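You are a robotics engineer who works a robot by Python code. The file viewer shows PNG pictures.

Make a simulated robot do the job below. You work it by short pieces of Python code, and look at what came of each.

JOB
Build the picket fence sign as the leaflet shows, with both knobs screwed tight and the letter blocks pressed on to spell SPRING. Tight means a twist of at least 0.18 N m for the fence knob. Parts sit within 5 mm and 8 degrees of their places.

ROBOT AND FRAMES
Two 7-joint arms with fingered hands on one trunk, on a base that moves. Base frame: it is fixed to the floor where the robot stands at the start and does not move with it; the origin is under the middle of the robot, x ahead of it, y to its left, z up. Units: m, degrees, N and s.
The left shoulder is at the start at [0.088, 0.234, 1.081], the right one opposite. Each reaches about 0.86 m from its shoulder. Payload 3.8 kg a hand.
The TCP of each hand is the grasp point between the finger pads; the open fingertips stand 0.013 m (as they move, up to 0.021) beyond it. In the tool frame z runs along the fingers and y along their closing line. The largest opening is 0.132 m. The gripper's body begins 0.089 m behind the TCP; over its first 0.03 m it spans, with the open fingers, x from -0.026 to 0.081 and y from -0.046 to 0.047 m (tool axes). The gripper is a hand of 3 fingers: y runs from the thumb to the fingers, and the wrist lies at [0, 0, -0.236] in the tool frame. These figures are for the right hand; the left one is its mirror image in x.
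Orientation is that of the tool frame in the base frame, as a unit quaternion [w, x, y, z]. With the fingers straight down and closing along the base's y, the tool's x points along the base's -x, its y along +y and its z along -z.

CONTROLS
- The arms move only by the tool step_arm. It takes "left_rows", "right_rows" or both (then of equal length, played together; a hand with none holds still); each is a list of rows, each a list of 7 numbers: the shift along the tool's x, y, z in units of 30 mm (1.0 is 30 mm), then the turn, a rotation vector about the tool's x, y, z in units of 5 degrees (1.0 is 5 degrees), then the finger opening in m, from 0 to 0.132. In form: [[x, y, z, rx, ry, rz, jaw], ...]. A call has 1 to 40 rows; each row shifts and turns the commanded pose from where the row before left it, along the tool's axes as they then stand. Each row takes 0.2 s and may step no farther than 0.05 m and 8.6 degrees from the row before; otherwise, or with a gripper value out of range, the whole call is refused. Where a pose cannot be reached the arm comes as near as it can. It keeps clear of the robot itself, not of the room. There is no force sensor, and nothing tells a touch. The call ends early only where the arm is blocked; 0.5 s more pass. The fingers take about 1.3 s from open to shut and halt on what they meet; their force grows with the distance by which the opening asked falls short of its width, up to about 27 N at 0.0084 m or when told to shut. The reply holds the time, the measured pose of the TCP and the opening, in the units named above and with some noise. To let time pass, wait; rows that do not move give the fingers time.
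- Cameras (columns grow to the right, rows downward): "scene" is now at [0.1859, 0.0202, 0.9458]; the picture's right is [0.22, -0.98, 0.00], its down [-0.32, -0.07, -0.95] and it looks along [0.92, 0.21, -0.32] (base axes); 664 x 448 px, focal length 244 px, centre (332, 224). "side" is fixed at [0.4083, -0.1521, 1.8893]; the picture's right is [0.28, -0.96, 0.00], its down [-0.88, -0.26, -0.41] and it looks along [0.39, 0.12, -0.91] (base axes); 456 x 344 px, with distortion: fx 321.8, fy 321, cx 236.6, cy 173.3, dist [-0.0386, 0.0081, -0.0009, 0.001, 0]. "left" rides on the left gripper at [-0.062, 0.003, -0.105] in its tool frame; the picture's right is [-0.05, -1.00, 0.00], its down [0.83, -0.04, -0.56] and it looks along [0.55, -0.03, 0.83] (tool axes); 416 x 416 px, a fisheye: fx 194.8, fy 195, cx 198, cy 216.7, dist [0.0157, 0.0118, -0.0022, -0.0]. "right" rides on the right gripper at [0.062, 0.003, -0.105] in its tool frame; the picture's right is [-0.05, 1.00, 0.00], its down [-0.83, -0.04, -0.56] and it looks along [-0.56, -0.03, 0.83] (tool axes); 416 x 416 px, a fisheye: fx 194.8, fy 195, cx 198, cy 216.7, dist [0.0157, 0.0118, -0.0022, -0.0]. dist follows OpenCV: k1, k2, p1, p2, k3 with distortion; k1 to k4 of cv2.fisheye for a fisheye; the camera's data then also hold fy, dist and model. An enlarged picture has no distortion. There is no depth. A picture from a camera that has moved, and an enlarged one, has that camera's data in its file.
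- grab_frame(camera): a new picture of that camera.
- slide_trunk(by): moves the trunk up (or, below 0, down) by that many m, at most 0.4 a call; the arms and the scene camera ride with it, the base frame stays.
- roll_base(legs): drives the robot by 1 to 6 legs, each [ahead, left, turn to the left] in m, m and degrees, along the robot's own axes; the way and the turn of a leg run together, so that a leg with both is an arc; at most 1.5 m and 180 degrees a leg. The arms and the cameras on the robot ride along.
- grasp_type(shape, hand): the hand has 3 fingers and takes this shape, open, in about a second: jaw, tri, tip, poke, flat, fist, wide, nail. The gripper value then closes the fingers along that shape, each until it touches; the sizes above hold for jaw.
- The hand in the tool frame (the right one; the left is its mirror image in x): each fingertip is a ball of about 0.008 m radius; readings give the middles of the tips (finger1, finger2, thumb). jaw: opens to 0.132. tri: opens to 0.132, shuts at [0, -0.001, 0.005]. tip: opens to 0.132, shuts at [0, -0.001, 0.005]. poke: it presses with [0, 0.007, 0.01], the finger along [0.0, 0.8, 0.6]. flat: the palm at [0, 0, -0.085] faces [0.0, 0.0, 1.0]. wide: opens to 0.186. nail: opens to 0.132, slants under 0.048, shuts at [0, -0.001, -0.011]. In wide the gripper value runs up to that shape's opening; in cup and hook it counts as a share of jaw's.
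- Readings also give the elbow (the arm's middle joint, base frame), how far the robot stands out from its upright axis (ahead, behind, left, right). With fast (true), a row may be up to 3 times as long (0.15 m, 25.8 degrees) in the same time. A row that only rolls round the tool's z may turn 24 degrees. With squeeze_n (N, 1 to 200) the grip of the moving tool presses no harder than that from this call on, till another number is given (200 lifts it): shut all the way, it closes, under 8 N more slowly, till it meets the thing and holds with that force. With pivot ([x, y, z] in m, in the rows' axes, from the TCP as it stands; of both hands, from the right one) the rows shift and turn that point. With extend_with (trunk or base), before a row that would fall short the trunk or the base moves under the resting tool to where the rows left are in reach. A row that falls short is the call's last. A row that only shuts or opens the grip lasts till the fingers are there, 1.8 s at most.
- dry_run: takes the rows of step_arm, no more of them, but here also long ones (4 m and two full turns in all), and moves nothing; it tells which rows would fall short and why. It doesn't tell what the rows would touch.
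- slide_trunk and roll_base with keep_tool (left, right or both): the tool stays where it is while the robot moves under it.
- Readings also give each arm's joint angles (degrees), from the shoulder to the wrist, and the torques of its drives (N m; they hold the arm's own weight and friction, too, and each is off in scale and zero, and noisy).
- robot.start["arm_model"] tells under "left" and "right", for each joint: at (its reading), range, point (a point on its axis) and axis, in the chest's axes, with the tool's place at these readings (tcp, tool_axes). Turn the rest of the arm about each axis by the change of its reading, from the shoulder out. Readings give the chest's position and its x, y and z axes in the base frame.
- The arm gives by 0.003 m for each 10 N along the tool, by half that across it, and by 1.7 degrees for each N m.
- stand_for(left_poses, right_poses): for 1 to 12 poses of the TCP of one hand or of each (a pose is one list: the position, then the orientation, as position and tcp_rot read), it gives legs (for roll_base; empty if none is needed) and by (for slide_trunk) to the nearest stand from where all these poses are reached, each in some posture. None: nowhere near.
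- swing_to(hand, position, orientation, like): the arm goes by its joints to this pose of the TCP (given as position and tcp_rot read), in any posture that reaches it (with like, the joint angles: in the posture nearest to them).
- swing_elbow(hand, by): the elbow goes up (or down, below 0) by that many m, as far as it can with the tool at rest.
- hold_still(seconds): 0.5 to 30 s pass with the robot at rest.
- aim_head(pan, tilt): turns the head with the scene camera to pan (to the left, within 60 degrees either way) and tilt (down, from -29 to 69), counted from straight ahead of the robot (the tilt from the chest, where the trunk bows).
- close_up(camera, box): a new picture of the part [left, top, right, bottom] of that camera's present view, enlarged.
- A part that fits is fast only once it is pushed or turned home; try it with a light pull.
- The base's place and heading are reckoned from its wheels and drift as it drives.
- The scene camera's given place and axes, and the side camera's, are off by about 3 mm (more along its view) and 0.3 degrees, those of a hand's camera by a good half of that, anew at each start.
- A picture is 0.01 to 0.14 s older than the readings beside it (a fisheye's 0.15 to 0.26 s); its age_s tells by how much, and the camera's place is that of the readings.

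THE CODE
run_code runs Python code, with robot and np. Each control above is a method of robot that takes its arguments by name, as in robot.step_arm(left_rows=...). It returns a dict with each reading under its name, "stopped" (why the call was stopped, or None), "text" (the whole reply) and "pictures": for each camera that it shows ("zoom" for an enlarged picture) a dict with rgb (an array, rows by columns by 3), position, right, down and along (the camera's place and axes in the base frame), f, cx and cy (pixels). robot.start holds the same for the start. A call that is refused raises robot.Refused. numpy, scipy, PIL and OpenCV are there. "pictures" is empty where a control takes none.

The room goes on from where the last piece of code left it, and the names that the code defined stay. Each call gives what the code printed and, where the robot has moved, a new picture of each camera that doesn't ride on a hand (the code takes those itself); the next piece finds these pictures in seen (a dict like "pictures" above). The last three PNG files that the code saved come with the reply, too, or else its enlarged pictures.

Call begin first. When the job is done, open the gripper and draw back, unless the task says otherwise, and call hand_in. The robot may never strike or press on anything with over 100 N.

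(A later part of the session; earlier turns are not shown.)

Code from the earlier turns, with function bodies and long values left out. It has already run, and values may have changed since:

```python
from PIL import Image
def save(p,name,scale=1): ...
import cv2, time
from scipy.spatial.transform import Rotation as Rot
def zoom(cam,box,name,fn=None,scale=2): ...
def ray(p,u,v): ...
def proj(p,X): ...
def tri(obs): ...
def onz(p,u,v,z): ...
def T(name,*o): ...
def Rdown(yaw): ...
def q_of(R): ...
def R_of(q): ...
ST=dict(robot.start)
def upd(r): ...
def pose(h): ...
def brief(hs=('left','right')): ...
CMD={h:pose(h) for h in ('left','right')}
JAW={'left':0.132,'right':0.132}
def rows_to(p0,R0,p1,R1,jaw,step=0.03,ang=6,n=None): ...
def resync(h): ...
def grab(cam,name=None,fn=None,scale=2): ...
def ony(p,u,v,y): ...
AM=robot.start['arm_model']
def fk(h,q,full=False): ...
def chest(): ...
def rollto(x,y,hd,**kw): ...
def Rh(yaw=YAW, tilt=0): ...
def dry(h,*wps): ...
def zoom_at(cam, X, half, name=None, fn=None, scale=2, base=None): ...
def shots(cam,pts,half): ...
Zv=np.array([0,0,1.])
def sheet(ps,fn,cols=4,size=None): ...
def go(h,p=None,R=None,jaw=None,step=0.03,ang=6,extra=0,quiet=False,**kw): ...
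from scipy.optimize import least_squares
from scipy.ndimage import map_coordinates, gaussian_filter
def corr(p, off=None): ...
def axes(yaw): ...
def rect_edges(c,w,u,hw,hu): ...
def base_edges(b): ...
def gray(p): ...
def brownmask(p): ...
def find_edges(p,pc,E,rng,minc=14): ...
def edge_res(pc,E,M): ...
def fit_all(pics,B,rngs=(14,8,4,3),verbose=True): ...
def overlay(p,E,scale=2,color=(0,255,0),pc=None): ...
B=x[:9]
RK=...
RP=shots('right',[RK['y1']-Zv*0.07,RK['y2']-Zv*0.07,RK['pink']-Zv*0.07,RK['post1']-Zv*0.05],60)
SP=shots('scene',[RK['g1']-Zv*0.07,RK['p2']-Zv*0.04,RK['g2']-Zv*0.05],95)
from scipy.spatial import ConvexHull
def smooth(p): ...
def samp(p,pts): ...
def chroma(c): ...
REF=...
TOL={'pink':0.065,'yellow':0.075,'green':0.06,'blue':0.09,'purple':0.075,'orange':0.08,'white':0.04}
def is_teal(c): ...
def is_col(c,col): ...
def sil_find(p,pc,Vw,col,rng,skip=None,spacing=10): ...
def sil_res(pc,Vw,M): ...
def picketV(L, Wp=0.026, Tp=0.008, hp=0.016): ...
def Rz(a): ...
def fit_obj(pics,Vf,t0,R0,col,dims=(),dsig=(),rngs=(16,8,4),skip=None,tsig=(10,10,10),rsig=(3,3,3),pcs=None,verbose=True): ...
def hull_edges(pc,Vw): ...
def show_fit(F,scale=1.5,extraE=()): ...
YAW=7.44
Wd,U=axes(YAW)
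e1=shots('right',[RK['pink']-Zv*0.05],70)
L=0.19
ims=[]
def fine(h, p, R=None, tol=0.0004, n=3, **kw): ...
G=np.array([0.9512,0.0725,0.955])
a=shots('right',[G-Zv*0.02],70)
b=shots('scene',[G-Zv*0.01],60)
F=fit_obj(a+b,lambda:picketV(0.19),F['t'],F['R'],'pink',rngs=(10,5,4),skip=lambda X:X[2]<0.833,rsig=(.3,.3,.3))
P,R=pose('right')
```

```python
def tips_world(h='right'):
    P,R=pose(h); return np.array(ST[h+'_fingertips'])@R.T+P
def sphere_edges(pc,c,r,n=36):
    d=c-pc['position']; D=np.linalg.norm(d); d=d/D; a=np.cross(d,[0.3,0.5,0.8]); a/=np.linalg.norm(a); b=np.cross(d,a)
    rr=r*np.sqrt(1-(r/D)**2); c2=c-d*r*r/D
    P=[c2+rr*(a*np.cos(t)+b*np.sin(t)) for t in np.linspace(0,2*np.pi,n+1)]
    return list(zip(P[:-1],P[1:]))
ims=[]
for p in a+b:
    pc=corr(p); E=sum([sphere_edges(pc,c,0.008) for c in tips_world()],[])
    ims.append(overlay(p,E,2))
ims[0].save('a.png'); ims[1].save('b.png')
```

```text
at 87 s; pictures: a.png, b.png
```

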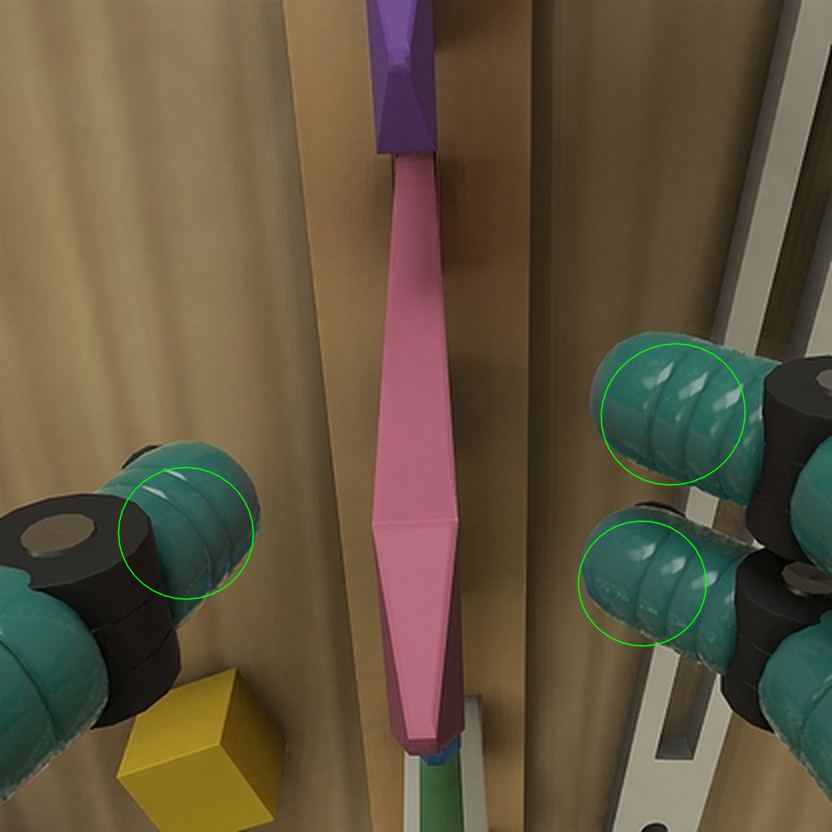

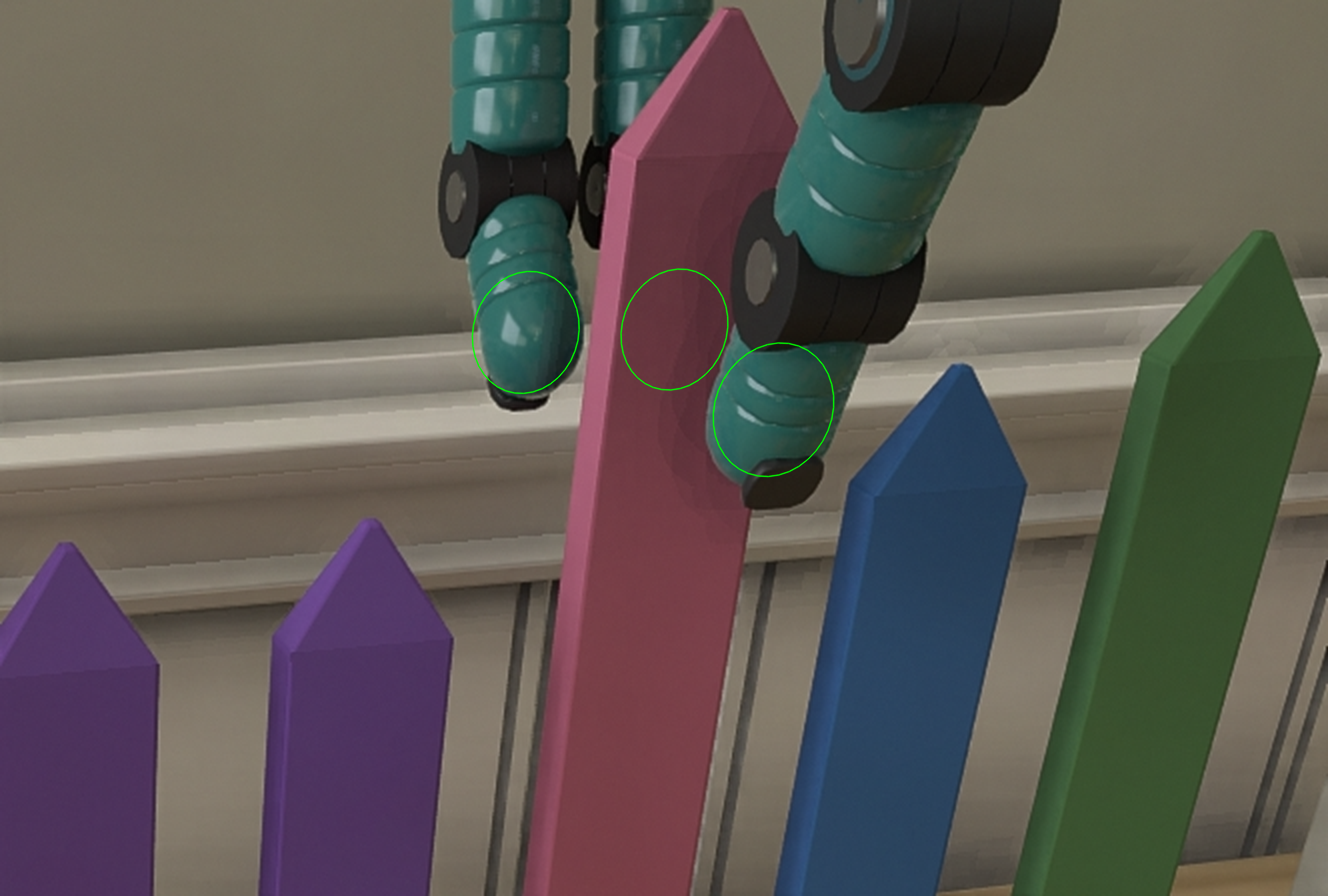

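```python
TIPS=[(a[0],tips_world())]
go('right',jaw=0.0,squeeze_n=20,extra=1); print(ST['right_fingertips'])
P=CMD['right'][0]
go('right',P+Zv*0.04,step=0.008,extra=1); print(ST['right_fingertips'])
a=shots('right',[P-Zv*0.02],70); b=shots('scene',[P-Zv*0.02],110)
sheet(a+b,'a.png',2,660)
```

```text
right at [0.9514 0.073  0.956 ] err mm [1.3 0.2 0. ] ang [ 0.1 -0.1  0.1] w 0.0044 q [70.4, 64.9, -53.5, 82.4, 85.1, -94.7, 45.8]
[[0.0118, 0.0082, 0.0053], [-0.0118, 0.0087, 0.0049], [0.0001, -0.0107, 0.0042]]
right at [0.9483 0.0744 0.9958] err mm [-1.8  1.6 -0.2] ang [0.1 0.1 0.1] w 0.0037 q [73.8, 65.7, -52.0, 82.3, 86.8, -99.0, 46.1]
[[0.0118, 0.0082, 0.0053], [-0.0118, 0.0087, 0.0049], [0.0001, -0.0107, 0.0042]]
at 91 s; pictures: scene, side, a.png
```

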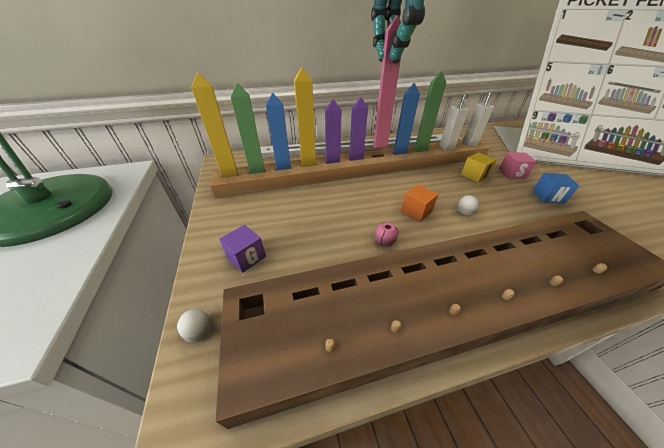

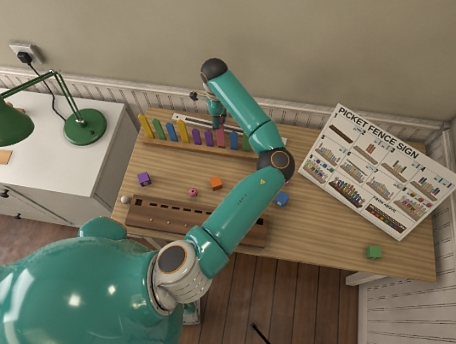

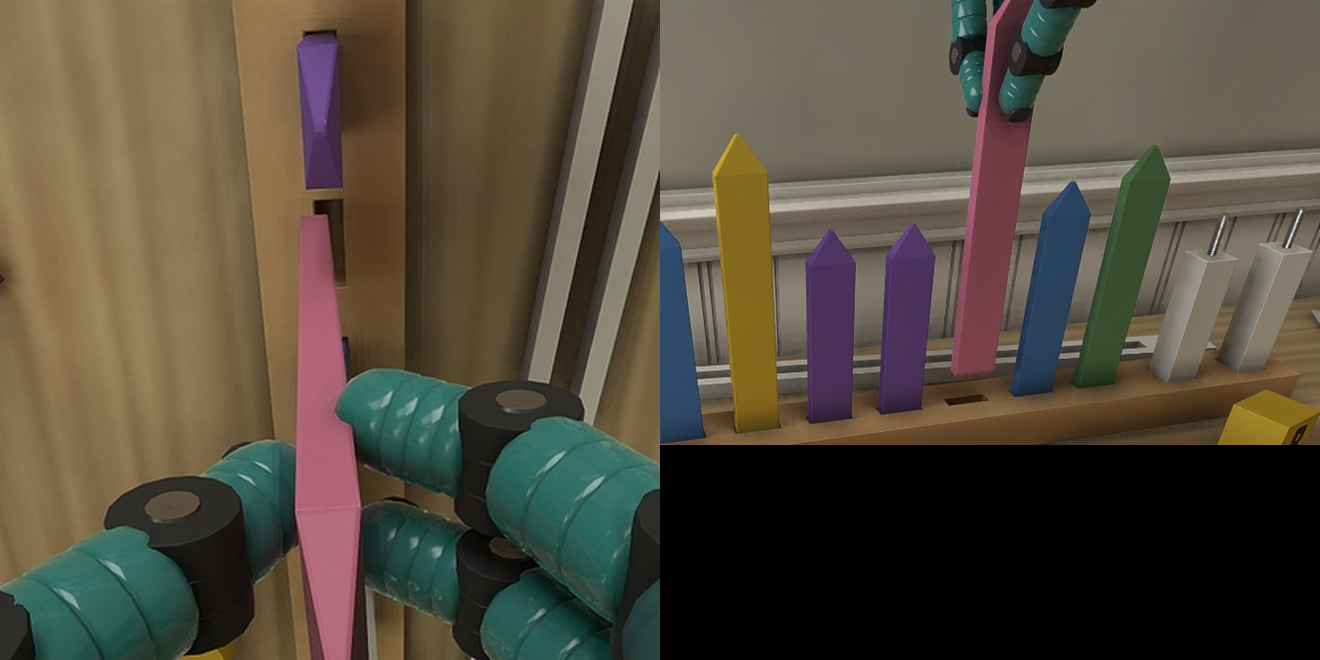

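```python
def slot(k): w,u=axes(B[3]); return B[:3]/1000+u*k*B[4]/1000
def tq(h='right'): return np.array(ST[h+'_joint torques'])
go('right',P+Zv*0.07,step=0.02)
T0=slot(0)+Zv*(0.15+0.04)
go('right',T0,step=0.025,extra=2)
def log(tag=''):
    pm,Rm=pose('right'); e=(pm-CMD['right'][0])*1000
    print(tag,'cmd',np.round((CMD['right'][0]-T0)*1000,1),'meas',np.round((pm-T0)*1000,1),'err',e.round(1),'ang',np.round(np.degrees(Rot.from_matrix(Rm@CMD['right'][1].T).as_rotvec()),2),'chest',ST['chest position'],'tq',tq())
log()
upd(robot.hold_still(seconds=1.5)); log('rest')
for d in [(0,0,-5),(0,0,-5),(0,0,-5),(0,0,-2),(0,0,-2),(0.5,0,0),(0.5,0,0),(0.5,0,0),(0.5,0,0),(-0.5,0,0),(-0.5,0,0),(-0.5,0,0),(-0.5,0,0),(0,0.5,0),(0,0.5,0),(0,0.5,0),(0,-.5,0),(0,-.5,0),(0,-.5,0),(0,0,-2),(0,0,-2),(0,0,2),(0,0,2)]:
    go('right',CMD['right'][0]+np.array(d)/1000,quiet=True); log(str(d))
```

```text
right at [0.9486 0.0745 1.026 ] err mm [-1.5  1.7  0. ] ang [ 0.1 -0.1 -0. ] w 0.0037 q [76.6, 66.1, -50.9, 81.5, 88.0, -102.4, 46.0]
right at [0.6828 0.0715 1.0229] err mm [ 0.1 -1.1  0.7] ang [ 0.1 -0.1  0.1] w 0.0039 q [68.1, 83.3, -42.1, 142.5, 104.5, -95.3, 91.3]
 cmd [0. 0. 0.] meas [ 0.1 -1.1  0.7] err [ 0.1 -1.1  0.7] ang [ 0.09 -0.08  0.06] chest [0.3253, 0.1882, 1.1834] tq [ 8.31  5.76  4.76 -2.18  0.08 -0.04  0.07]
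rest cmd [0. 0. 0.] meas [ 0.1 -1.1  0.6] err [ 0.1 -1.1  0.6] ang [ 0.09 -0.08  0.06] chest [0.3252, 0.1882, 1.1834] tq [ 8.93  5.52  4.44 -1.84  0.01  0.06  0.11]
(0, 0, -5) cmd [ 0.  0. -5.] meas [-3.2 -0.8 -6.4] err [-3.2 -0.8 -1.4] ang [0.08 0.09 0.06] chest [0.3252, 0.1882, 1.1834] tq [ 8.83  6.1   4.7  -1.19 -0.08  0.08  0.07]
(0, 0, -5) cmd [  0.   0. -10.] meas [ -1.   -1.8 -10.6] err [-1.  -1.8 -0.6] ang [ 0.09 -0.08  0.06] chest [0.3253, 0.1882, 1.1834] tq [ 8.98  6.02  4.97 -1.35 -0.02  0.09  0.15]
(0, 0, -5) cmd [  0.   0. -15.] meas [ -1.6  -1.5 -15.9] err [-1.6 -1.5 -0.9] ang [0.08 0.09 0.06] chest [0.3253, 0.1882, 1.1834] tq [ 8.98  5.61  4.68 -1.34 -0.07 -0.02  0.1 ]
(0, 0, -2) cmd [  0.   0. -17.] meas [ -1.7  -1.  -18.1] err [-1.7 -1.  -1.1] ang [ 0.09 -0.08  0.06] chest [0.3253, 0.1882, 1.1834] tq [ 8.6   5.86  4.92 -0.78 -0.02  0.05  0.1 ]
(0, 0, -2) cmd [  0.   0. -19.] meas [ -2.4   0.2 -19.7] err [-2.4  0.2 -0.7] ang [0.08 0.09 0.06] chest [0.3252, 0.1882, 1.1834] tq [ 8.71  5.94  4.36 -1.09 -0.12 -0.04  0.15]
(0.5, 0, 0) cmd [  0.5   0.  -19. ] meas [ -0.6  -1.5 -19. ] err [-1.1 -1.5  0. ] ang [ 0.09 -0.08  0.06] chest [0.3252, 0.1882, 1.1834] tq [ 8.29  6.22  4.29 -1.27 -0.01  0.    0.06]
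(0.5, 0, 0) cmd [  1.   0. -19.] meas [ -0.6  -1.5 -19.1] err [-1.6 -1.5 -0.1] ang [ 0.09 -0.08  0.06] chest [0.3252, 0.1882, 1.1834] tq [ 8.88  5.67  4.42 -1.73 -0.03 -0.08  0.11]
(0.5, 0, 0) cmd [  1.5   0.  -19. ] meas [  1.2  -1.4 -20.1] err [-0.3 -1.4 -1.1] ang [0.08 0.09 0.06] chest [0.3252, 0.1882, 1.1834] tq [ 9.68  5.56  4.38 -1.27 -0.08 -0.12  0.02]
(0.5, 0, 0) cmd [  2.   0. -19.] meas [  2.4  -0.3 -20. ] err [ 0.4 -0.3 -1. ] ang [ 0.09 -0.08  0.06] chest [0.3252, 0.1882, 1.1834] tq [ 8.41  5.78  4.53 -1.3  -0.16  0.05  0.1 ]
(-0.5, 0, 0) cmd [  1.5   0.  -19. ] meas [  2.   -0.3 -20.3] err [ 0.5 -0.3 -1.3] ang [ 0.09 -0.08  0.06] chest [0.3252, 0.1882, 1.1834] tq [ 8.64  5.65  4.69 -1.19 -0.09 -0.07  0.06]
(-0.5, 0, 0) cmd [  1.   0. -19.] meas [  0.7  -1.  -19.2] err [-0.3 -1.  -0.2] ang [0.08 0.09 0.06] chest [0.3252, 0.1882, 1.1834] tq [ 9.32  5.52  4.76 -1.07 -0.02 -0.03  0.06]
(-0.5, 0, 0) cmd [  0.5   0.  -19. ] meas [  0.7  -1.  -19.1] err [ 0.2 -1.  -0.1] ang [ 0.09 -0.08  0.06] chest [0.3252, 0.1882, 1.1834] tq [ 9.66  5.9   4.75 -1.4  -0.03 -0.03  0.04]
(-0.5, 0, 0) cmd [  0.   0. -19.] meas [  0.1  -0.9 -18.5] err [ 0.1 -0.9  0.5] ang [ 0.09 -0.08  0.06] chest [0.3252, 0.1882, 1.1834] tq [ 9.41  5.32  4.98 -0.66 -0.03 -0.1   0.13]
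(0, 0.5, 0) cmd [  0.    0.5 -19. ] meas [  0.1  -0.8 -18.5] err [ 0.1 -1.3  0.5] ang [ 0.09 -0.08  0.06] chest [0.3252, 0.1882, 1.1834] tq [ 9.58  5.48  4.55 -1.59 -0.06 -0.06  0.05]
(0, 0.5, 0) cmd [  0.   1. -19.] meas [  0.1  -0.8 -18.5] err [ 0.1 -1.8  0.5] ang [ 0.09 -0.08  0.06] chest [0.3252, 0.1882, 1.1834] tq [ 8.52  6.04  4.83 -1.17 -0.01 -0.02  0.04]
(0, 0.5, 0) cmd [  0.    1.5 -19. ] meas [  0.1  -0.8 -18.5] err [ 0.1 -2.3  0.5] ang [ 0.09 -0.08  0.06] chest [0.3252, 0.1882, 1.1834] tq [ 9.14  5.98  4.63 -1.31 -0.02 -0.1   0.07]
(0, -0.5, 0) cmd [  0.   1. -19.] meas [  0.1  -0.8 -18.5] err [ 0.1 -1.8  0.5] ang [ 0.09 -0.08  0.06] chest [0.3252, 0.1882, 1.1834] tq [ 9.03  6.3   4.49 -1.36 -0.05  0.    0.12]
(0, -0.5, 0) cmd [  0.    0.5 -19. ] meas [  0.1  -0.8 -18.5] err [ 0.1 -1.3  0.5] ang [ 0.09 -0.08  0.06] chest [0.3252, 0.1882, 1.1834] tq [ 9.01  6.29  4.64 -1.32 -0.09 -0.05  0.09]
(0, -0.5, 0) cmd [  0.   0. -19.] meas [ -0.2  -1.1 -20.2] err [-0.2 -1.1 -1.2] ang [ 0.09 -0.08  0.06] chest [0.3252, 0.1882, 1.1834] tq [ 8.57  6.58  4.79 -1.02 -0.01  0.01  0.  ]
(0, 0, -2) cmd [  0.   0. -21.] meas [  0.3  -1.9 -21.3] err [ 0.3 -1.9 -0.3] ang [0.08 0.09 0.06] chest [0.3252, 0.1882, 1.1834] tq [ 8.71  5.43  4.33 -0.85 -0.09 -0.02  0.12]
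(0, 0, -2) cmd [  0.   0. -23.] meas [ -1.9   0.2 -24.9] err [-1.9  0.2 -1.9] ang [0.08 0.09 0.06] chest [0.3253, 0.1883, 1.1834] tq [ 8.42  5.55  4.38 -1.19 -0.13  0.06  0.1 ]
(0, 0, 2) cmd [  0.   0. -21.] meas [ -0.6  -0.4 -22. ] err [-0.6 -0.4 -1. ] ang [ 0.09 -0.08  0.06] chest [0.3252, 0.1882, 1.1834] tq [ 9.4   6.37  4.68 -1.46 -0.01 -0.05  0.09]
(0, 0, 2) cmd [  0.   0. -19.] meas [ -0.8   0.6 -20.1] err [-0.8  0.6 -1.1] ang [ 0.09 -0.08  0.06] chest [0.3251, 0.1882, 1.1834] tq [ 9.34  6.01  4.87 -1.24 -0.01 -0.06  0.07]
at 105 s; pictures: scene, side
```

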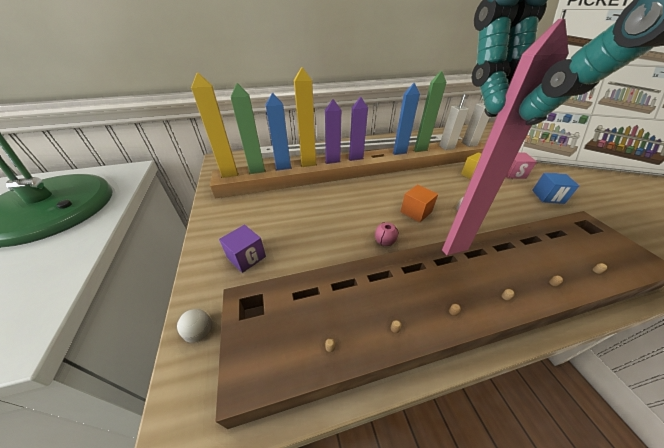

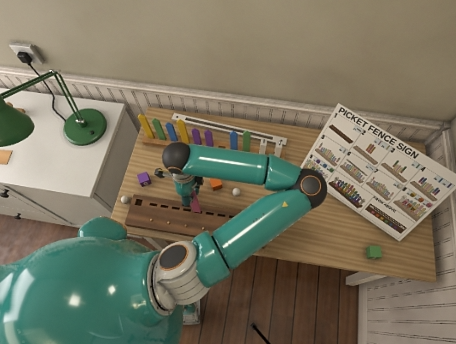

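```python
CAMT={'right':(np.array([0.062,0.003,-0.105]),)}
def shift_cam(p,d):
    q=dict(p); q['position']=np.array(p['position'])+d; return q
def local_fix(p,pc=None,rngs=(12,6,3),sig=(3,3,0.3),E=None):
    # shift the camera (world mm) so that the base's slots match in this picture
    pc=corr(p) if pc is None else pc; E=base_edges(B) if E is None else E; d=np.zeros(3)
    for rng in rngs:
        M=find_edges(p,shift_cam(pc,d/1000),E,rng)
        if len(M)<6: print('few slot edges',len(M)); return pc,d,0,9
        s=least_squares(lambda d:np.r_[edge_res(shift_cam(pc,d/1000),E,M),d/np.array(sig)*0.3],d,loss='cauchy' if rng<10 else 'soft_l1',f_scale=0.3); d=s.x
    return shift_cam(pc,d/1000),d,len(M),float(np.median(abs(s.fun)))
last=None
for d in [(0,0,0),(0,0.5,0),(0,0.5,0),(0,0.5,0),(0,-1.5,0),(0.5,0,0),(0.5,0,0),(-0.5,0,0),(-0.5,0,0),(0,0,-2),(0,0,-2),(0,0,-2),(0,0,6)]:
    go('right',CMD['right'][0]+np.array(d)/1000,quiet=True,extra=1)
    p=shots('right',[slot(2)],55)[0]
    pc,dd,n,md=local_fix(p,sig=(3,3,3))
    print(d,'cmd',np.round((CMD['right'][0]-T0)*1000,1),'meas',np.round((pose('right')[0]-T0)*1000,1),'camread',np.round((p['position']-T0)*1000,1),'cam seen - cmd',np.round((pc['position']-CMD['right'][0])*1000,2),n,round(md,2))
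save(p,'a.png',2)
```

```text
(0, 0, 0) cmd [  0.   0. -19.] meas [ -0.8   0.6 -20.2] camread [-5.1 61.9 86.1] cam seen - cmd [ -5.64  63.46 102.71] 59 0.08
(0, 0.5, 0) cmd [  0.    0.5 -19. ] meas [ -0.8  -0.6 -19.5] camread [-3.7 61.  85.3] cam seen - cmd [ -5.81  62.98 103.32] 60 0.03
(0, 0.5, 0) cmd [  0.   1. -19.] meas [ -1.2   0.5 -19.7] camread [-4.6 62.6 85.5] cam seen - cmd [ -6.19  63.82 103.05] 59 0.04
(0, 0.5, 0) cmd [  0.    1.5 -19. ] meas [ -1.1   0.5 -19.7] camread [-4.5 62.5 85.6] cam seen - cmd [ -5.82  62.85 102.96] 59 0.03
(0, -1.5, 0) cmd [  0.   0. -19.] meas [ -0.8  -1.  -19.2] camread [-5.  60.5 86.3] cam seen - cmd [ -5.45  64.36 103.06] 60 0.05
(0.5, 0, 0) cmd [  0.5   0.  -19. ] meas [  0.3  -0.8 -19.1] camread [-5.4 60.9 85.9] cam seen - cmd [ -6.29  62.92 102.95] 58 0.04
(0.5, 0, 0) cmd [  1.   0. -19.] meas [  0.3  -0.8 -19.2] camread [-5.3 60.9 85.9] cam seen - cmd [ -5.82  62.82 102.86] 59 0.04
(-0.5, 0, 0) cmd [  0.5   0.  -19. ] meas [  0.3  -0.8 -19.2] camread [-5.4 60.9 85.9] cam seen - cmd [ -5.36  62.78 102.9 ] 59 0.04
(-0.5, 0, 0) cmd [  0.   0. -19.] meas [  0.1  -1.2 -18.1] camread [-3.5 60.6 85.8] cam seen - cmd [ -5.15  62.63 102.78] 59 0.08
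(0, 0, -2) cmd [  0.   0. -21.] meas [  1.1  -1.6 -20.7] camread [-3.  61.3 84.9] cam seen - cmd [ -5.15  62.71 105.84] 61 0.05
(0, 0, -2) cmd [  0.   0. -23.] meas [ -0.5  -1.6 -22.9] camread [-5.1 60.8 83.2] cam seen - cmd [ -6.25  62.87 104.96] 58 0.04
(0, 0, -2) cmd [  0.   0. -25.] meas [ -1.2  -1.  -24.6] camread [-4.2 61.1 80.1] cam seen - cmd [ -6.17  62.82 103.93] 58 0.05
(0, 0, 6) cmd [  0.   0. -19.] meas [  0.5  -0.6 -19.4] camread [-3.5 61.1 85.6] cam seen - cmd [-6.44 62.81 97.93] 58 0.04
at 112 s; pictures: scene, side, a.png
```

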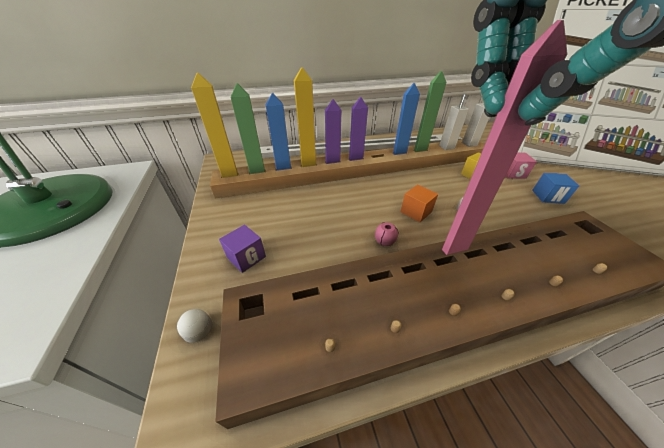

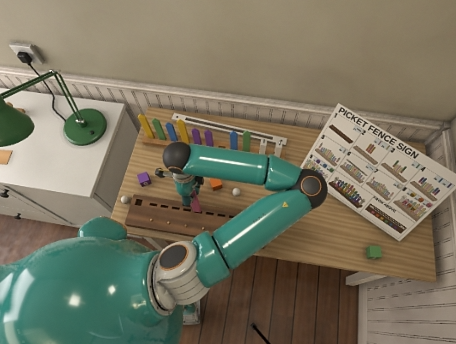

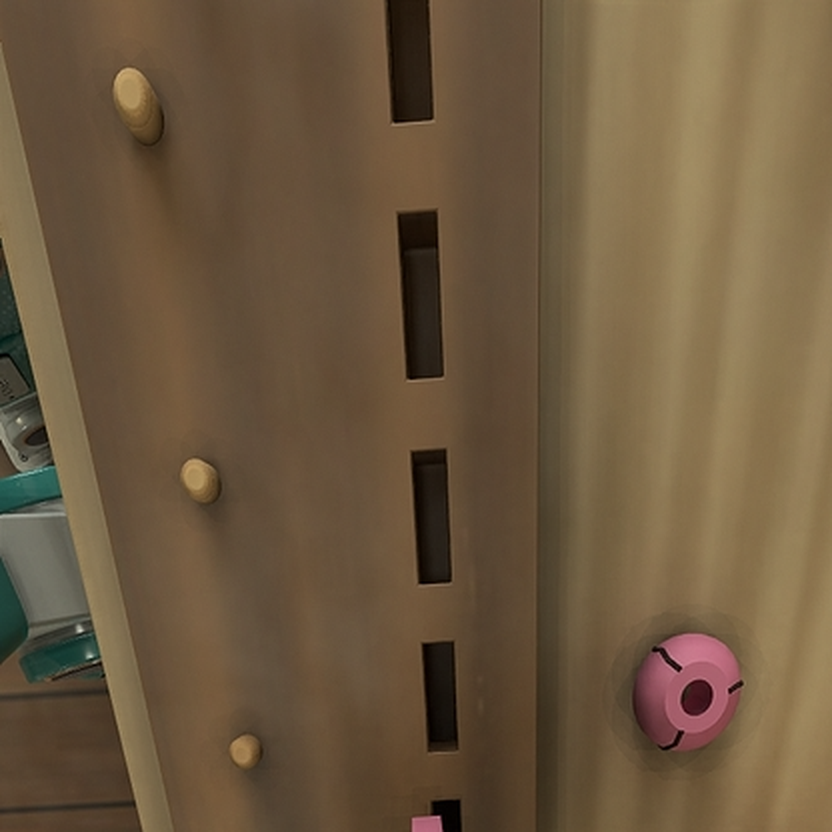

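```python
def settle(s=0.6): upd(robot.hold_still(seconds=s))
for d in [(0,0,0),(0,0.5,0),(0,0.5,0),(0,-1.0,0),(0.5,0,0),(0.5,0,0),(-1,0,0),(0,0,-2),(0,0,-2),(0,0,-5),(0,0,9)]:
    go('right',CMD['right'][0]+np.array(d)/1000,quiet=True); settle(0.8)
    p=shots('right',[slot(2)],55)[0]
    pc,dd,n,md=local_fix(p,sig=(3,3,3))
    print(d,'meas-cmd',np.round((pose('right')[0]-CMD['right'][0])*1000,1),'camread-cmd',np.round((p['position']-CMD['right'][0])*1000,1),'cam seen - cmd',np.round((pc['position']-CMD['right'][0])*1000,2),n,round(md,2),p['along'])
```

```text
(0, 0, 0) meas-cmd [ 0.3 -0.6 -0.7] camread-cmd [ -3.6  61.1 104.3] cam seen - cmd [ -4.9   62.85 103.2 ] 59 0.05 [ 0.0432 -0.5537 -0.8316]
(0, 0.5, 0) meas-cmd [ 0.3 -1.1 -0.7] camread-cmd [ -3.6  60.6 104.3] cam seen - cmd [ -4.89  62.32 103.18] 59 0.04 [ 0.0432 -0.5537 -0.8316]
(0, 0.5, 0) meas-cmd [-0.9 -1.  -1.1] camread-cmd [ -4.4  60.8 104.4] cam seen - cmd [ -5.68  62.81 103.16] 59 0.05 [ 0.0418 -0.5532 -0.832 ]
(0, -1.0, 0) meas-cmd [ 0.1 -0.9  0.1] camread-cmd [ -4.9  60.3 105.5] cam seen - cmd [ -5.52  62.51 103.07] 59 0.03 [ 0.0412 -0.5526 -0.8324]
(0.5, 0, 0) meas-cmd [-0.2 -1.1  0.2] camread-cmd [ -4.4  61.6 105.3] cam seen - cmd [ -5.55  62.67 102.98] 60 0.03 [ 0.0431 -0.5535 -0.8317]
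(0.5, 0, 0) meas-cmd [-0.7 -1.   0.2] camread-cmd [ -4.9  61.6 105.3] cam seen - cmd [ -6.04  62.68 103.02] 59 0.03 [ 0.0431 -0.5535 -0.8318]
(-1, 0, 0) meas-cmd [ 0.3 -1.   0.2] camread-cmd [ -4.   61.6 105.3] cam seen - cmd [ -5.07  62.7  102.97] 59 0.03 [ 0.0432 -0.5535 -0.8318]
(0, 0, -2) meas-cmd [ 0.9 -0.7 -0.1] camread-cmd [ -3.8  60.6 105.3] cam seen - cmd [ -5.41  62.83 103.48] 58 0.03 [ 0.0423 -0.5537 -0.8317]
(0, 0, -2) meas-cmd [ 0.1 -0.6 -0.6] camread-cmd [ -4.2  61.4 104.7] cam seen - cmd [ -5.47  62.97 103.26] 58 0.05 [ 0.0433 -0.554  -0.8314]
(0, 0, -5) meas-cmd [ 0.3 -0.4 -1. ] camread-cmd [ -5.   61.2 104. ] cam seen - cmd [ -5.24  63.2  103.2 ] 58 0.04 [ 0.0427 -0.5549 -0.8308]
(0, 0, 9) meas-cmd [ 0.8 -1.1  0.5] camread-cmd [ -3.9  60.7 105. ] cam seen - cmd [ -5.35  62.62 103.34] 60 0.04 [ 0.0438 -0.5535 -0.8318]
at 126 s; pictures: scene, side, 285_zoom.png, 289_zoom.png, 293_zoom.png
```

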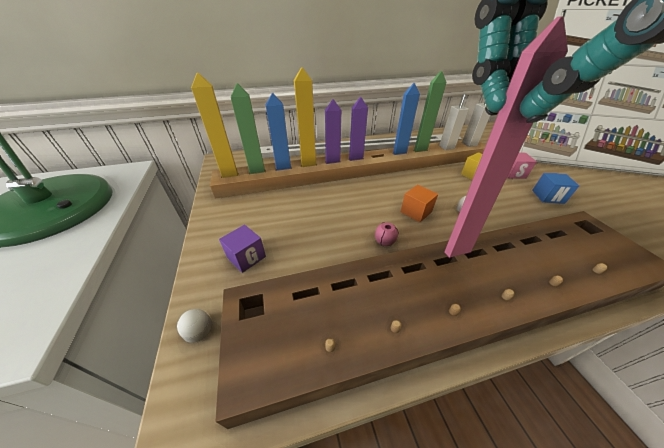

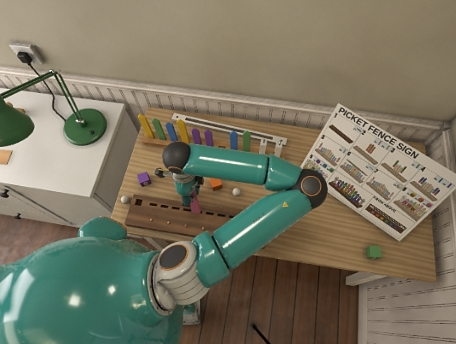

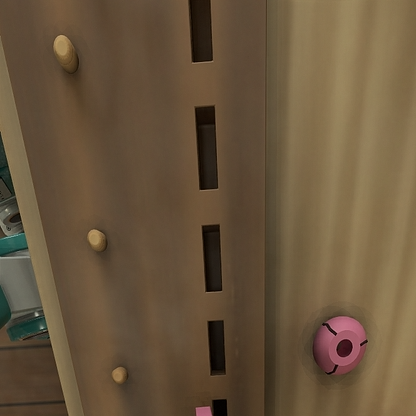

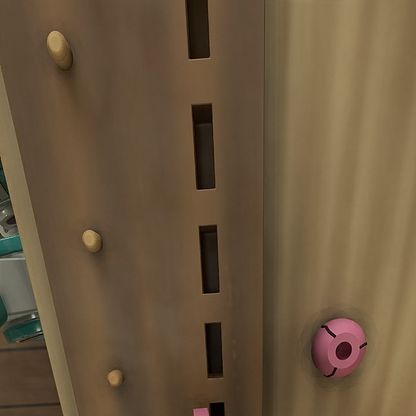

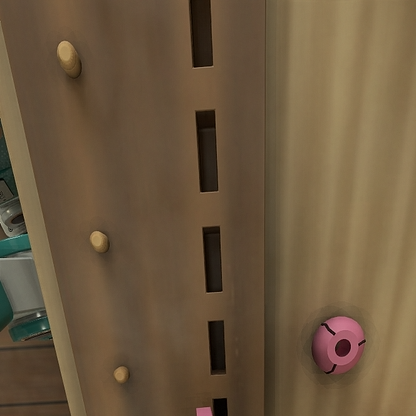

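```python
def same_fix(p,d): return shift_cam(corr(p),d/1000)
def measure_held(Vf,col,t_est,R_est,top=0.12,dims=(),dsig=(),hand=True,rngs=(20,10,5,4),zmin=None,handpt=None,tsig=(6,6,6)):
    settle(0.7)
    bs=grab('scene'); t_est=np.array(t_est)
    s1=zoom_at('scene',t_est+Zv*0.005,62,base=bs); s2=zoom_at('scene',t_est+Zv*top*0.55,175,base=bs)
    pc1,d1,n1,m1=local_fix(s1,sig=(2,2,0.5))
    pics=[s1,s2]; pcs=[pc1,same_fix(s2,d1)]; info=[('scene',d1.round(1),n1,round(m1,2))]
    if hand:
        bh=grab('right'); h1=zoom_at('right',t_est+(Zv*0.02 if handpt is None else handpt),75,base=bh)
        pc2,d2,n2,m2=local_fix(h1,sig=(2,2,2)); pics.append(h1); pcs.append(pc2); info.append(('hand',d2.round(1),n2,round(m2,2)))
    print(info)
    zmin=B[2]/1000+0.0005 if zmin is None else zmin
    F=fit_obj(pics,Vf,t_est,R_est,col,dims=dims,dsig=dsig,rngs=rngs,pcs=pcs,skip=lambda X:X[2]<zmin,tsig=tsig,rsig=(3,3,2))
    return F
def report(F,target):
    w,u=axes(B[3]); e=(F['t']-target)*1000; rv=np.degrees(Rot.from_matrix(Rz(B[3]).T@F['R']).as_rotvec())
    print('foot - slot (w,u,z) mm',np.round([e@w,e@u,e[2]],2),'lean about (w,u,z) deg',rv.round(2)); return e,rv
est=CMD['right'][0]-Zv*0.149-Wd*0.002
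F=measure_held(lambda L:picketV(L),'pink',est,Rz(YAW),dims=(188,),dsig=(10,),rngs=(40,20,10,5,4))
report(F,slot(0))
sheet(show_fit(F,1.0,base_edges(B)),'a.png',2)
```

```text
[('scene', array([-0. ,  0.1,  0.1]), 80, 0.04), ('hand', array([-0.2,  0.3,  0.3]), 45, 0.04)]
fit d [ -7.08  -0.46   3.     0.09   3.85   1.12 186.8 ] n/med [(40, 0.04), (58, 0.05), (33, 0.11)]
foot - slot (w,u,z) mm [-9.08  0.46 25.  ] lean about (w,u,z) deg [0.59 3.8  1.12]
at 127 s; pictures: scene, side, a.png
```

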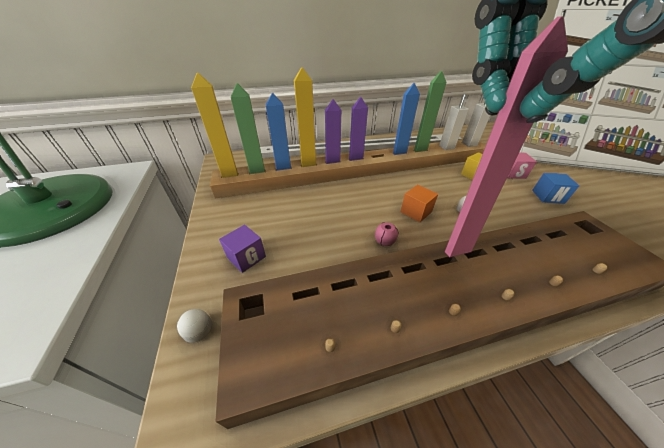

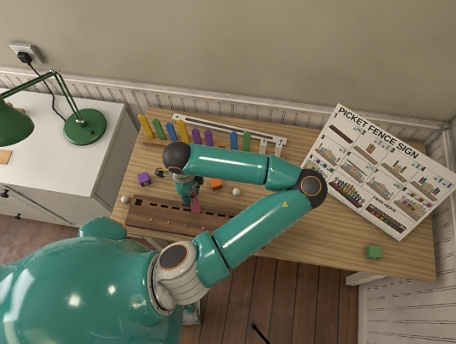

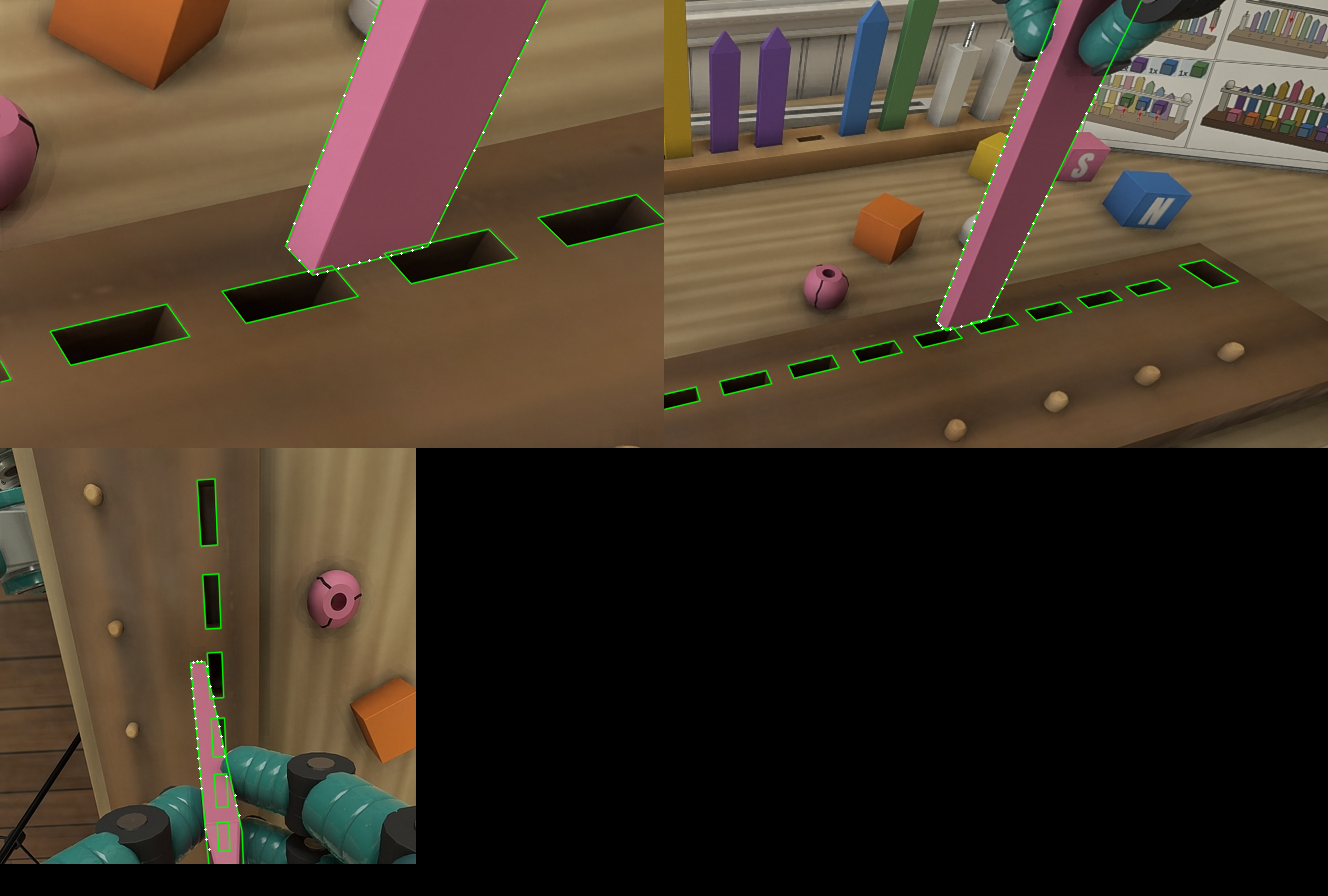

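```python
def align(F,target,Rt=None,h='right',step=0.01,gainR=1.0,**kw):
    Rt=Rz(B[3]) if Rt is None else Rt
    dR=Rot.from_rotvec(gainR*Rot.from_matrix(Rt@F['R'].T).as_rotvec()).as_matrix(); P,R=CMD[h]
    go(h,target+dR@(P-F['t']),dR@R,step=step,ang=3,quiet=True,**kw); return dR@F['R']
Lp=0.187
Rn=align(F,slot(0)+Zv*0.012)
F=measure_held(lambda:picketV(Lp),'pink',slot(0)+Zv*0.012,Rn); report(F,slot(0))
Rn=align(F,slot(0)+Zv*0.004)
F=measure_held(lambda:picketV(Lp),'pink',slot(0)+Zv*0.004,Rn); report(F,slot(0))
settle(2)
F=measure_held(lambda:picketV(Lp),'pink',slot(0)+Zv*0.004,Rn); report(F,slot(0))
print(ST['right_joint angles'],ST['right_fingertips'])
sheet(show_fit(F,1.0),'a.png',2)
```

```text
[('scene', array([0., 0., 0.]), 81, 0.04), ('hand', array([0.8, 1.1, 0.6]), 40, 0.05)]
fit d [-4.66 -1.25  6.59 -0.04  1.89  0.53] n/med [(40, 0.04), (56, 0.06), (30, 0.07)]
foot - slot (w,u,z) mm [-4.78 -0.63 18.59] lean about (w,u,z) deg [0.2  1.88 0.53]
clock: 129.0
left_position: [0.4324, 0.717, 0.9525]
left_tcp_rot: [0.102, 0.758, -0.614, 0.192]
left_gripper_width: 0.132
left_shape: jaw
left_fingertips: [[-0.012, 0.0746, 0.0048], [0.0126, 0.0738, 0.0055], [0.0, -0.0746, 0.0041]]
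left_joint angles: [56.7, 117.3, -76.9, 110.0, -45.0, 61.3, -20.0]
left_joint torques: [5.39, 11.31, 5.07, -1.67, 0.2, 0.1, -0.07]
left_elbow: [0.1497, 0.7016, 1.3051]
right_position: [0.684, 0.0709, 0.9971]
right_tcp_rot: [0.011, 0.666, 0.746, 0.012]
right_gripper_width: 0.0038
right_shape: jaw
right_fingertips: [[0.0117, 0.009, 0.0045], [-0.0118, 0.0087, 0.0049], [0.0002, -0.0099, 0.0028]]
right_joint angles: [46.8, 64.9, -19.7, 143.7, 94.2, -114.9, 95.7]
right_joint torques: [9.05, 6.73, 4.27, -0.59, -0.07, 0.01, 0.05]
right_elbow: [0.7064, -0.1987, 1.106]
right hand out of reach, approached as far as the arm can: row 1 (row 1: joint 4, 6 at its end (1 is at the shoulder); short by 0.007 m and 1.0 degrees)
right joints allow a turn about the tool's z of: [70.0, -260.0]
trunk travel left (down, up): [-0.482, 0.0]
robot x, y, heading: [0.3418, 0.1954, 22.0]
stands out: [0.365, 0.28, 0.621, 0.575]
chest position: [0.3261, 0.1867, 1.1825]
chest axes: [[0.9203, 0.3728, -0.1184], [-0.3754, 0.9268, 0.0], [0.1097, 0.0444, 0.993]]
head pan, tilt: [-30.1, 42.0]
Traceback (most recent call last):
  File "code28", line 9, in <module>
    Rn=align(F,slot(0)+Zv*0.004)
  File "code28", line 5, in align
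    go(h,target+dR@(P-F['t']),dR@R,step=step,ang=3,quiet=True,**kw); return dR@F['R']
    ~~^^^^^^^^^^^^^^^^^^^^^^^^^^^^^^^^^^^^^^^^^^^^^^^^^^^^^^^^^^^^^
  File "code16", line 18, in go
    print(r['text']); resync(h); raise RuntimeError('fell short')
                                 ^^^^^^^^^^^^^^^^^^^^^^^^^^^^^^^^
RuntimeError: fell short
at 129 s; pictures: scene, side, 305_zoom.png, 306_zoom.png, 308_zoom.png
```

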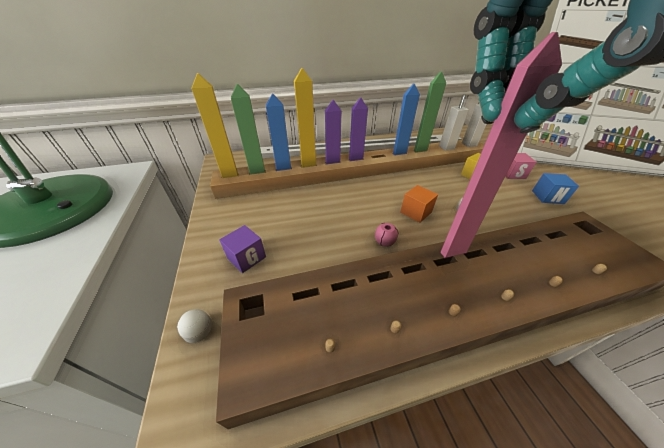

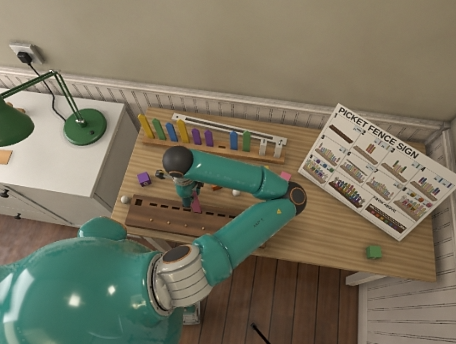

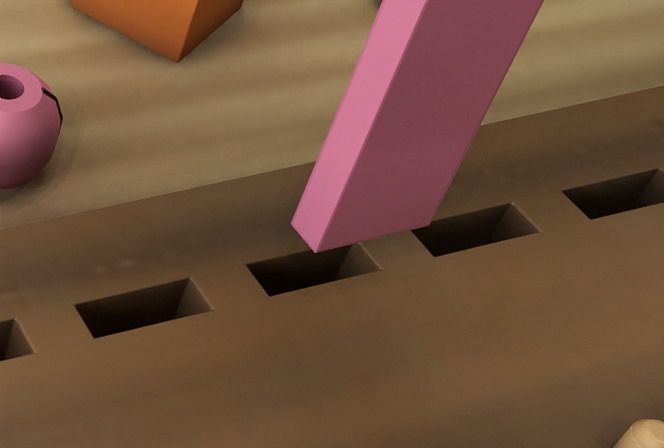

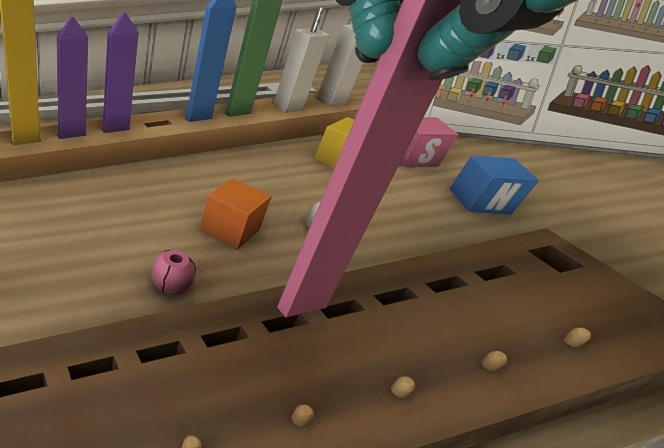

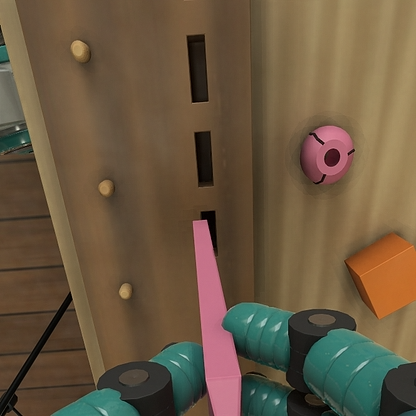

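```python
RNG={h:np.array(AM[h]['range']) for h in('left','right')}
def chest_for(X,Y,H,rel=(-0.0205,0,1.1835),pitch=6.93):
    return np.array([X,Y,0])+Rz(H)@np.array(rel), Rz(H)@Rot.from_euler('y',pitch,degrees=True).as_matrix()
def ik(h,P,R,cC,q0,margin=0):
    c,C=cC; Pl=C.T@(np.array(P)-c); Rl=C.T@R
    def f(q):
        p,Rt=fk(h,q); return np.r_[(p-Pl)*1000,np.degrees(Rot.from_matrix(Rt@Rl.T).as_rotvec())*3,(q-np.array(q0))*0.002]
    lo,hi=RNG[h][:,0]+margin,RNG[h][:,1]-margin
    s=least_squares(f,np.clip(q0,lo+0.1,hi-0.1),bounds=(lo,hi),max_nfev=60)
    el=c+C@fk(h,s.x,True)[2][3]
    return s.x,float(np.linalg.norm(s.fun[:6])),el
q0=np.array([72,80,-50,110,95,-95,70.])
tests={'y1':([0.915,0.344,0.99],0),'y1t':([0.915,0.344,0.99],10),'pink':([0.951,0.072,1.0],0),'post2':([0.977,-0.132,0.89],0),'s0':(slot(0)+Zv*0.13,0),'s-2':(slot(-2)+Zv*0.1,0),'s-4':(slot(-4)+Zv*0.08,0),'s+4':(slot(4)+Zv*0.08,0),'rail':([1.015,0.08,0.815],0)}
for X,Y,H in [(0.3418,0.1954,22),(0.29,0.1954,22),(0.27,0.22,22),(0.30,0.24,14),(0.32,0.26,10)]:
    out=[]
    for n,(P_,t) in tests.items():
        q,e,el=ik('right',P_,Rh(YAW,t),chest_for(X,Y,H),q0); out.append(f'{n}:{q[3]:.0f}'+('' if e<0.5 else f'!{e:.0f}'))
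    print((X,Y,H),' '.join(out))
```

```text
(0.3418, 0.1954, 22) y1:50 y1t:59 pink:81 post2:69 s0:143 s-2:144 s-4:140 s+4:127 rail:48
(0.29, 0.1954, 22) y1:11!4 y1t:33 pink:63 post2:46 s0:133 s-2:134 s-4:130 s+4:119 rail:11!10
(0.27, 0.22, 22) y1:11!6 y1t:27 pink:55 post2:25 s0:131 s-2:130 s-4:124 s+4:119 rail:11!20
(0.3, 0.24, 14) y1:11!4 y1t:31 pink:55 post2:21 s0:131 s-2:129 s-4:124 s+4:120 rail:11!20
(0.32, 0.26, 10) y1:25 y1t:40 pink:58 post2:22 s0:132 s-2:130 s-4:124 s+4:123 rail:11!17
at 129 s; pictures: none, as the robot has not moved
```

```python
resync('right')
go('right',CMD['right'][0]+np.array([0.04,0,0.03]),Rh())
rollto(0.305,0.1954,22)
settle()
def refit_base(pics,rngs=(30,16,8,4),free=(0,1,3),verbose=True):
    global B
    b=B.copy(); free=list(free)
    for rng in rngs:
        E=base_edges(b); pcs=[corr(p) for p in pics]; Ms=[find_edges(p,pc,E,rng) for p,pc in zip(pics,pcs)]
        def f(x):
            bb=b.copy(); bb[free]=x; E=base_edges(bb); return np.concatenate([edge_res(pc,E,M) for pc,M in zip(pcs,Ms)])
        s=least_squares(f,b[free],loss='soft_l1',f_scale=0.3); b[free]=s.x
    if verbose: print('base',b[:4].round(2),'moved',(b-B)[:4].round(2),'n',len(s.fun),'med',np.median(abs(s.fun)).round(3))
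    old=B.copy(); B=b; return old
ps=shots('scene',[slot(4),slot(0),slot(-4)],80)
old=refit_base(ps)
sheet([overlay(p,base_edges(B),1) for p in ps],'a.png',2)
brief(['right']); print(ST['right_elbow'])
```

```text
right at [0.7245 0.0695 1.0278] err mm [ 0.5 -1.4  0.7] ang [-0.1  0.2 -0.1] w 0.0038 q [55.1, 72.1, -24.8, 133.6, 99.6, -110.3, 86.4]
robot [0.3066, 0.1957, 22.0]
base [683.17  72.37 832.18   7.45] moved [ 0.46 -0.25  0.    0.01] n 263 med 0.036
right [0.687  0.071  1.0262] z [-0.0026 -0.003  -1.    ] y [ 0.9921  0.1256 -0.003 ] w 0.0038 q [55.0, 72.1, -24.7, 133.8, 99.5, -110.2, 86.5]
[0.6759, -0.2082, 1.1568]
at 132 s; pictures: scene, side, a.png
```

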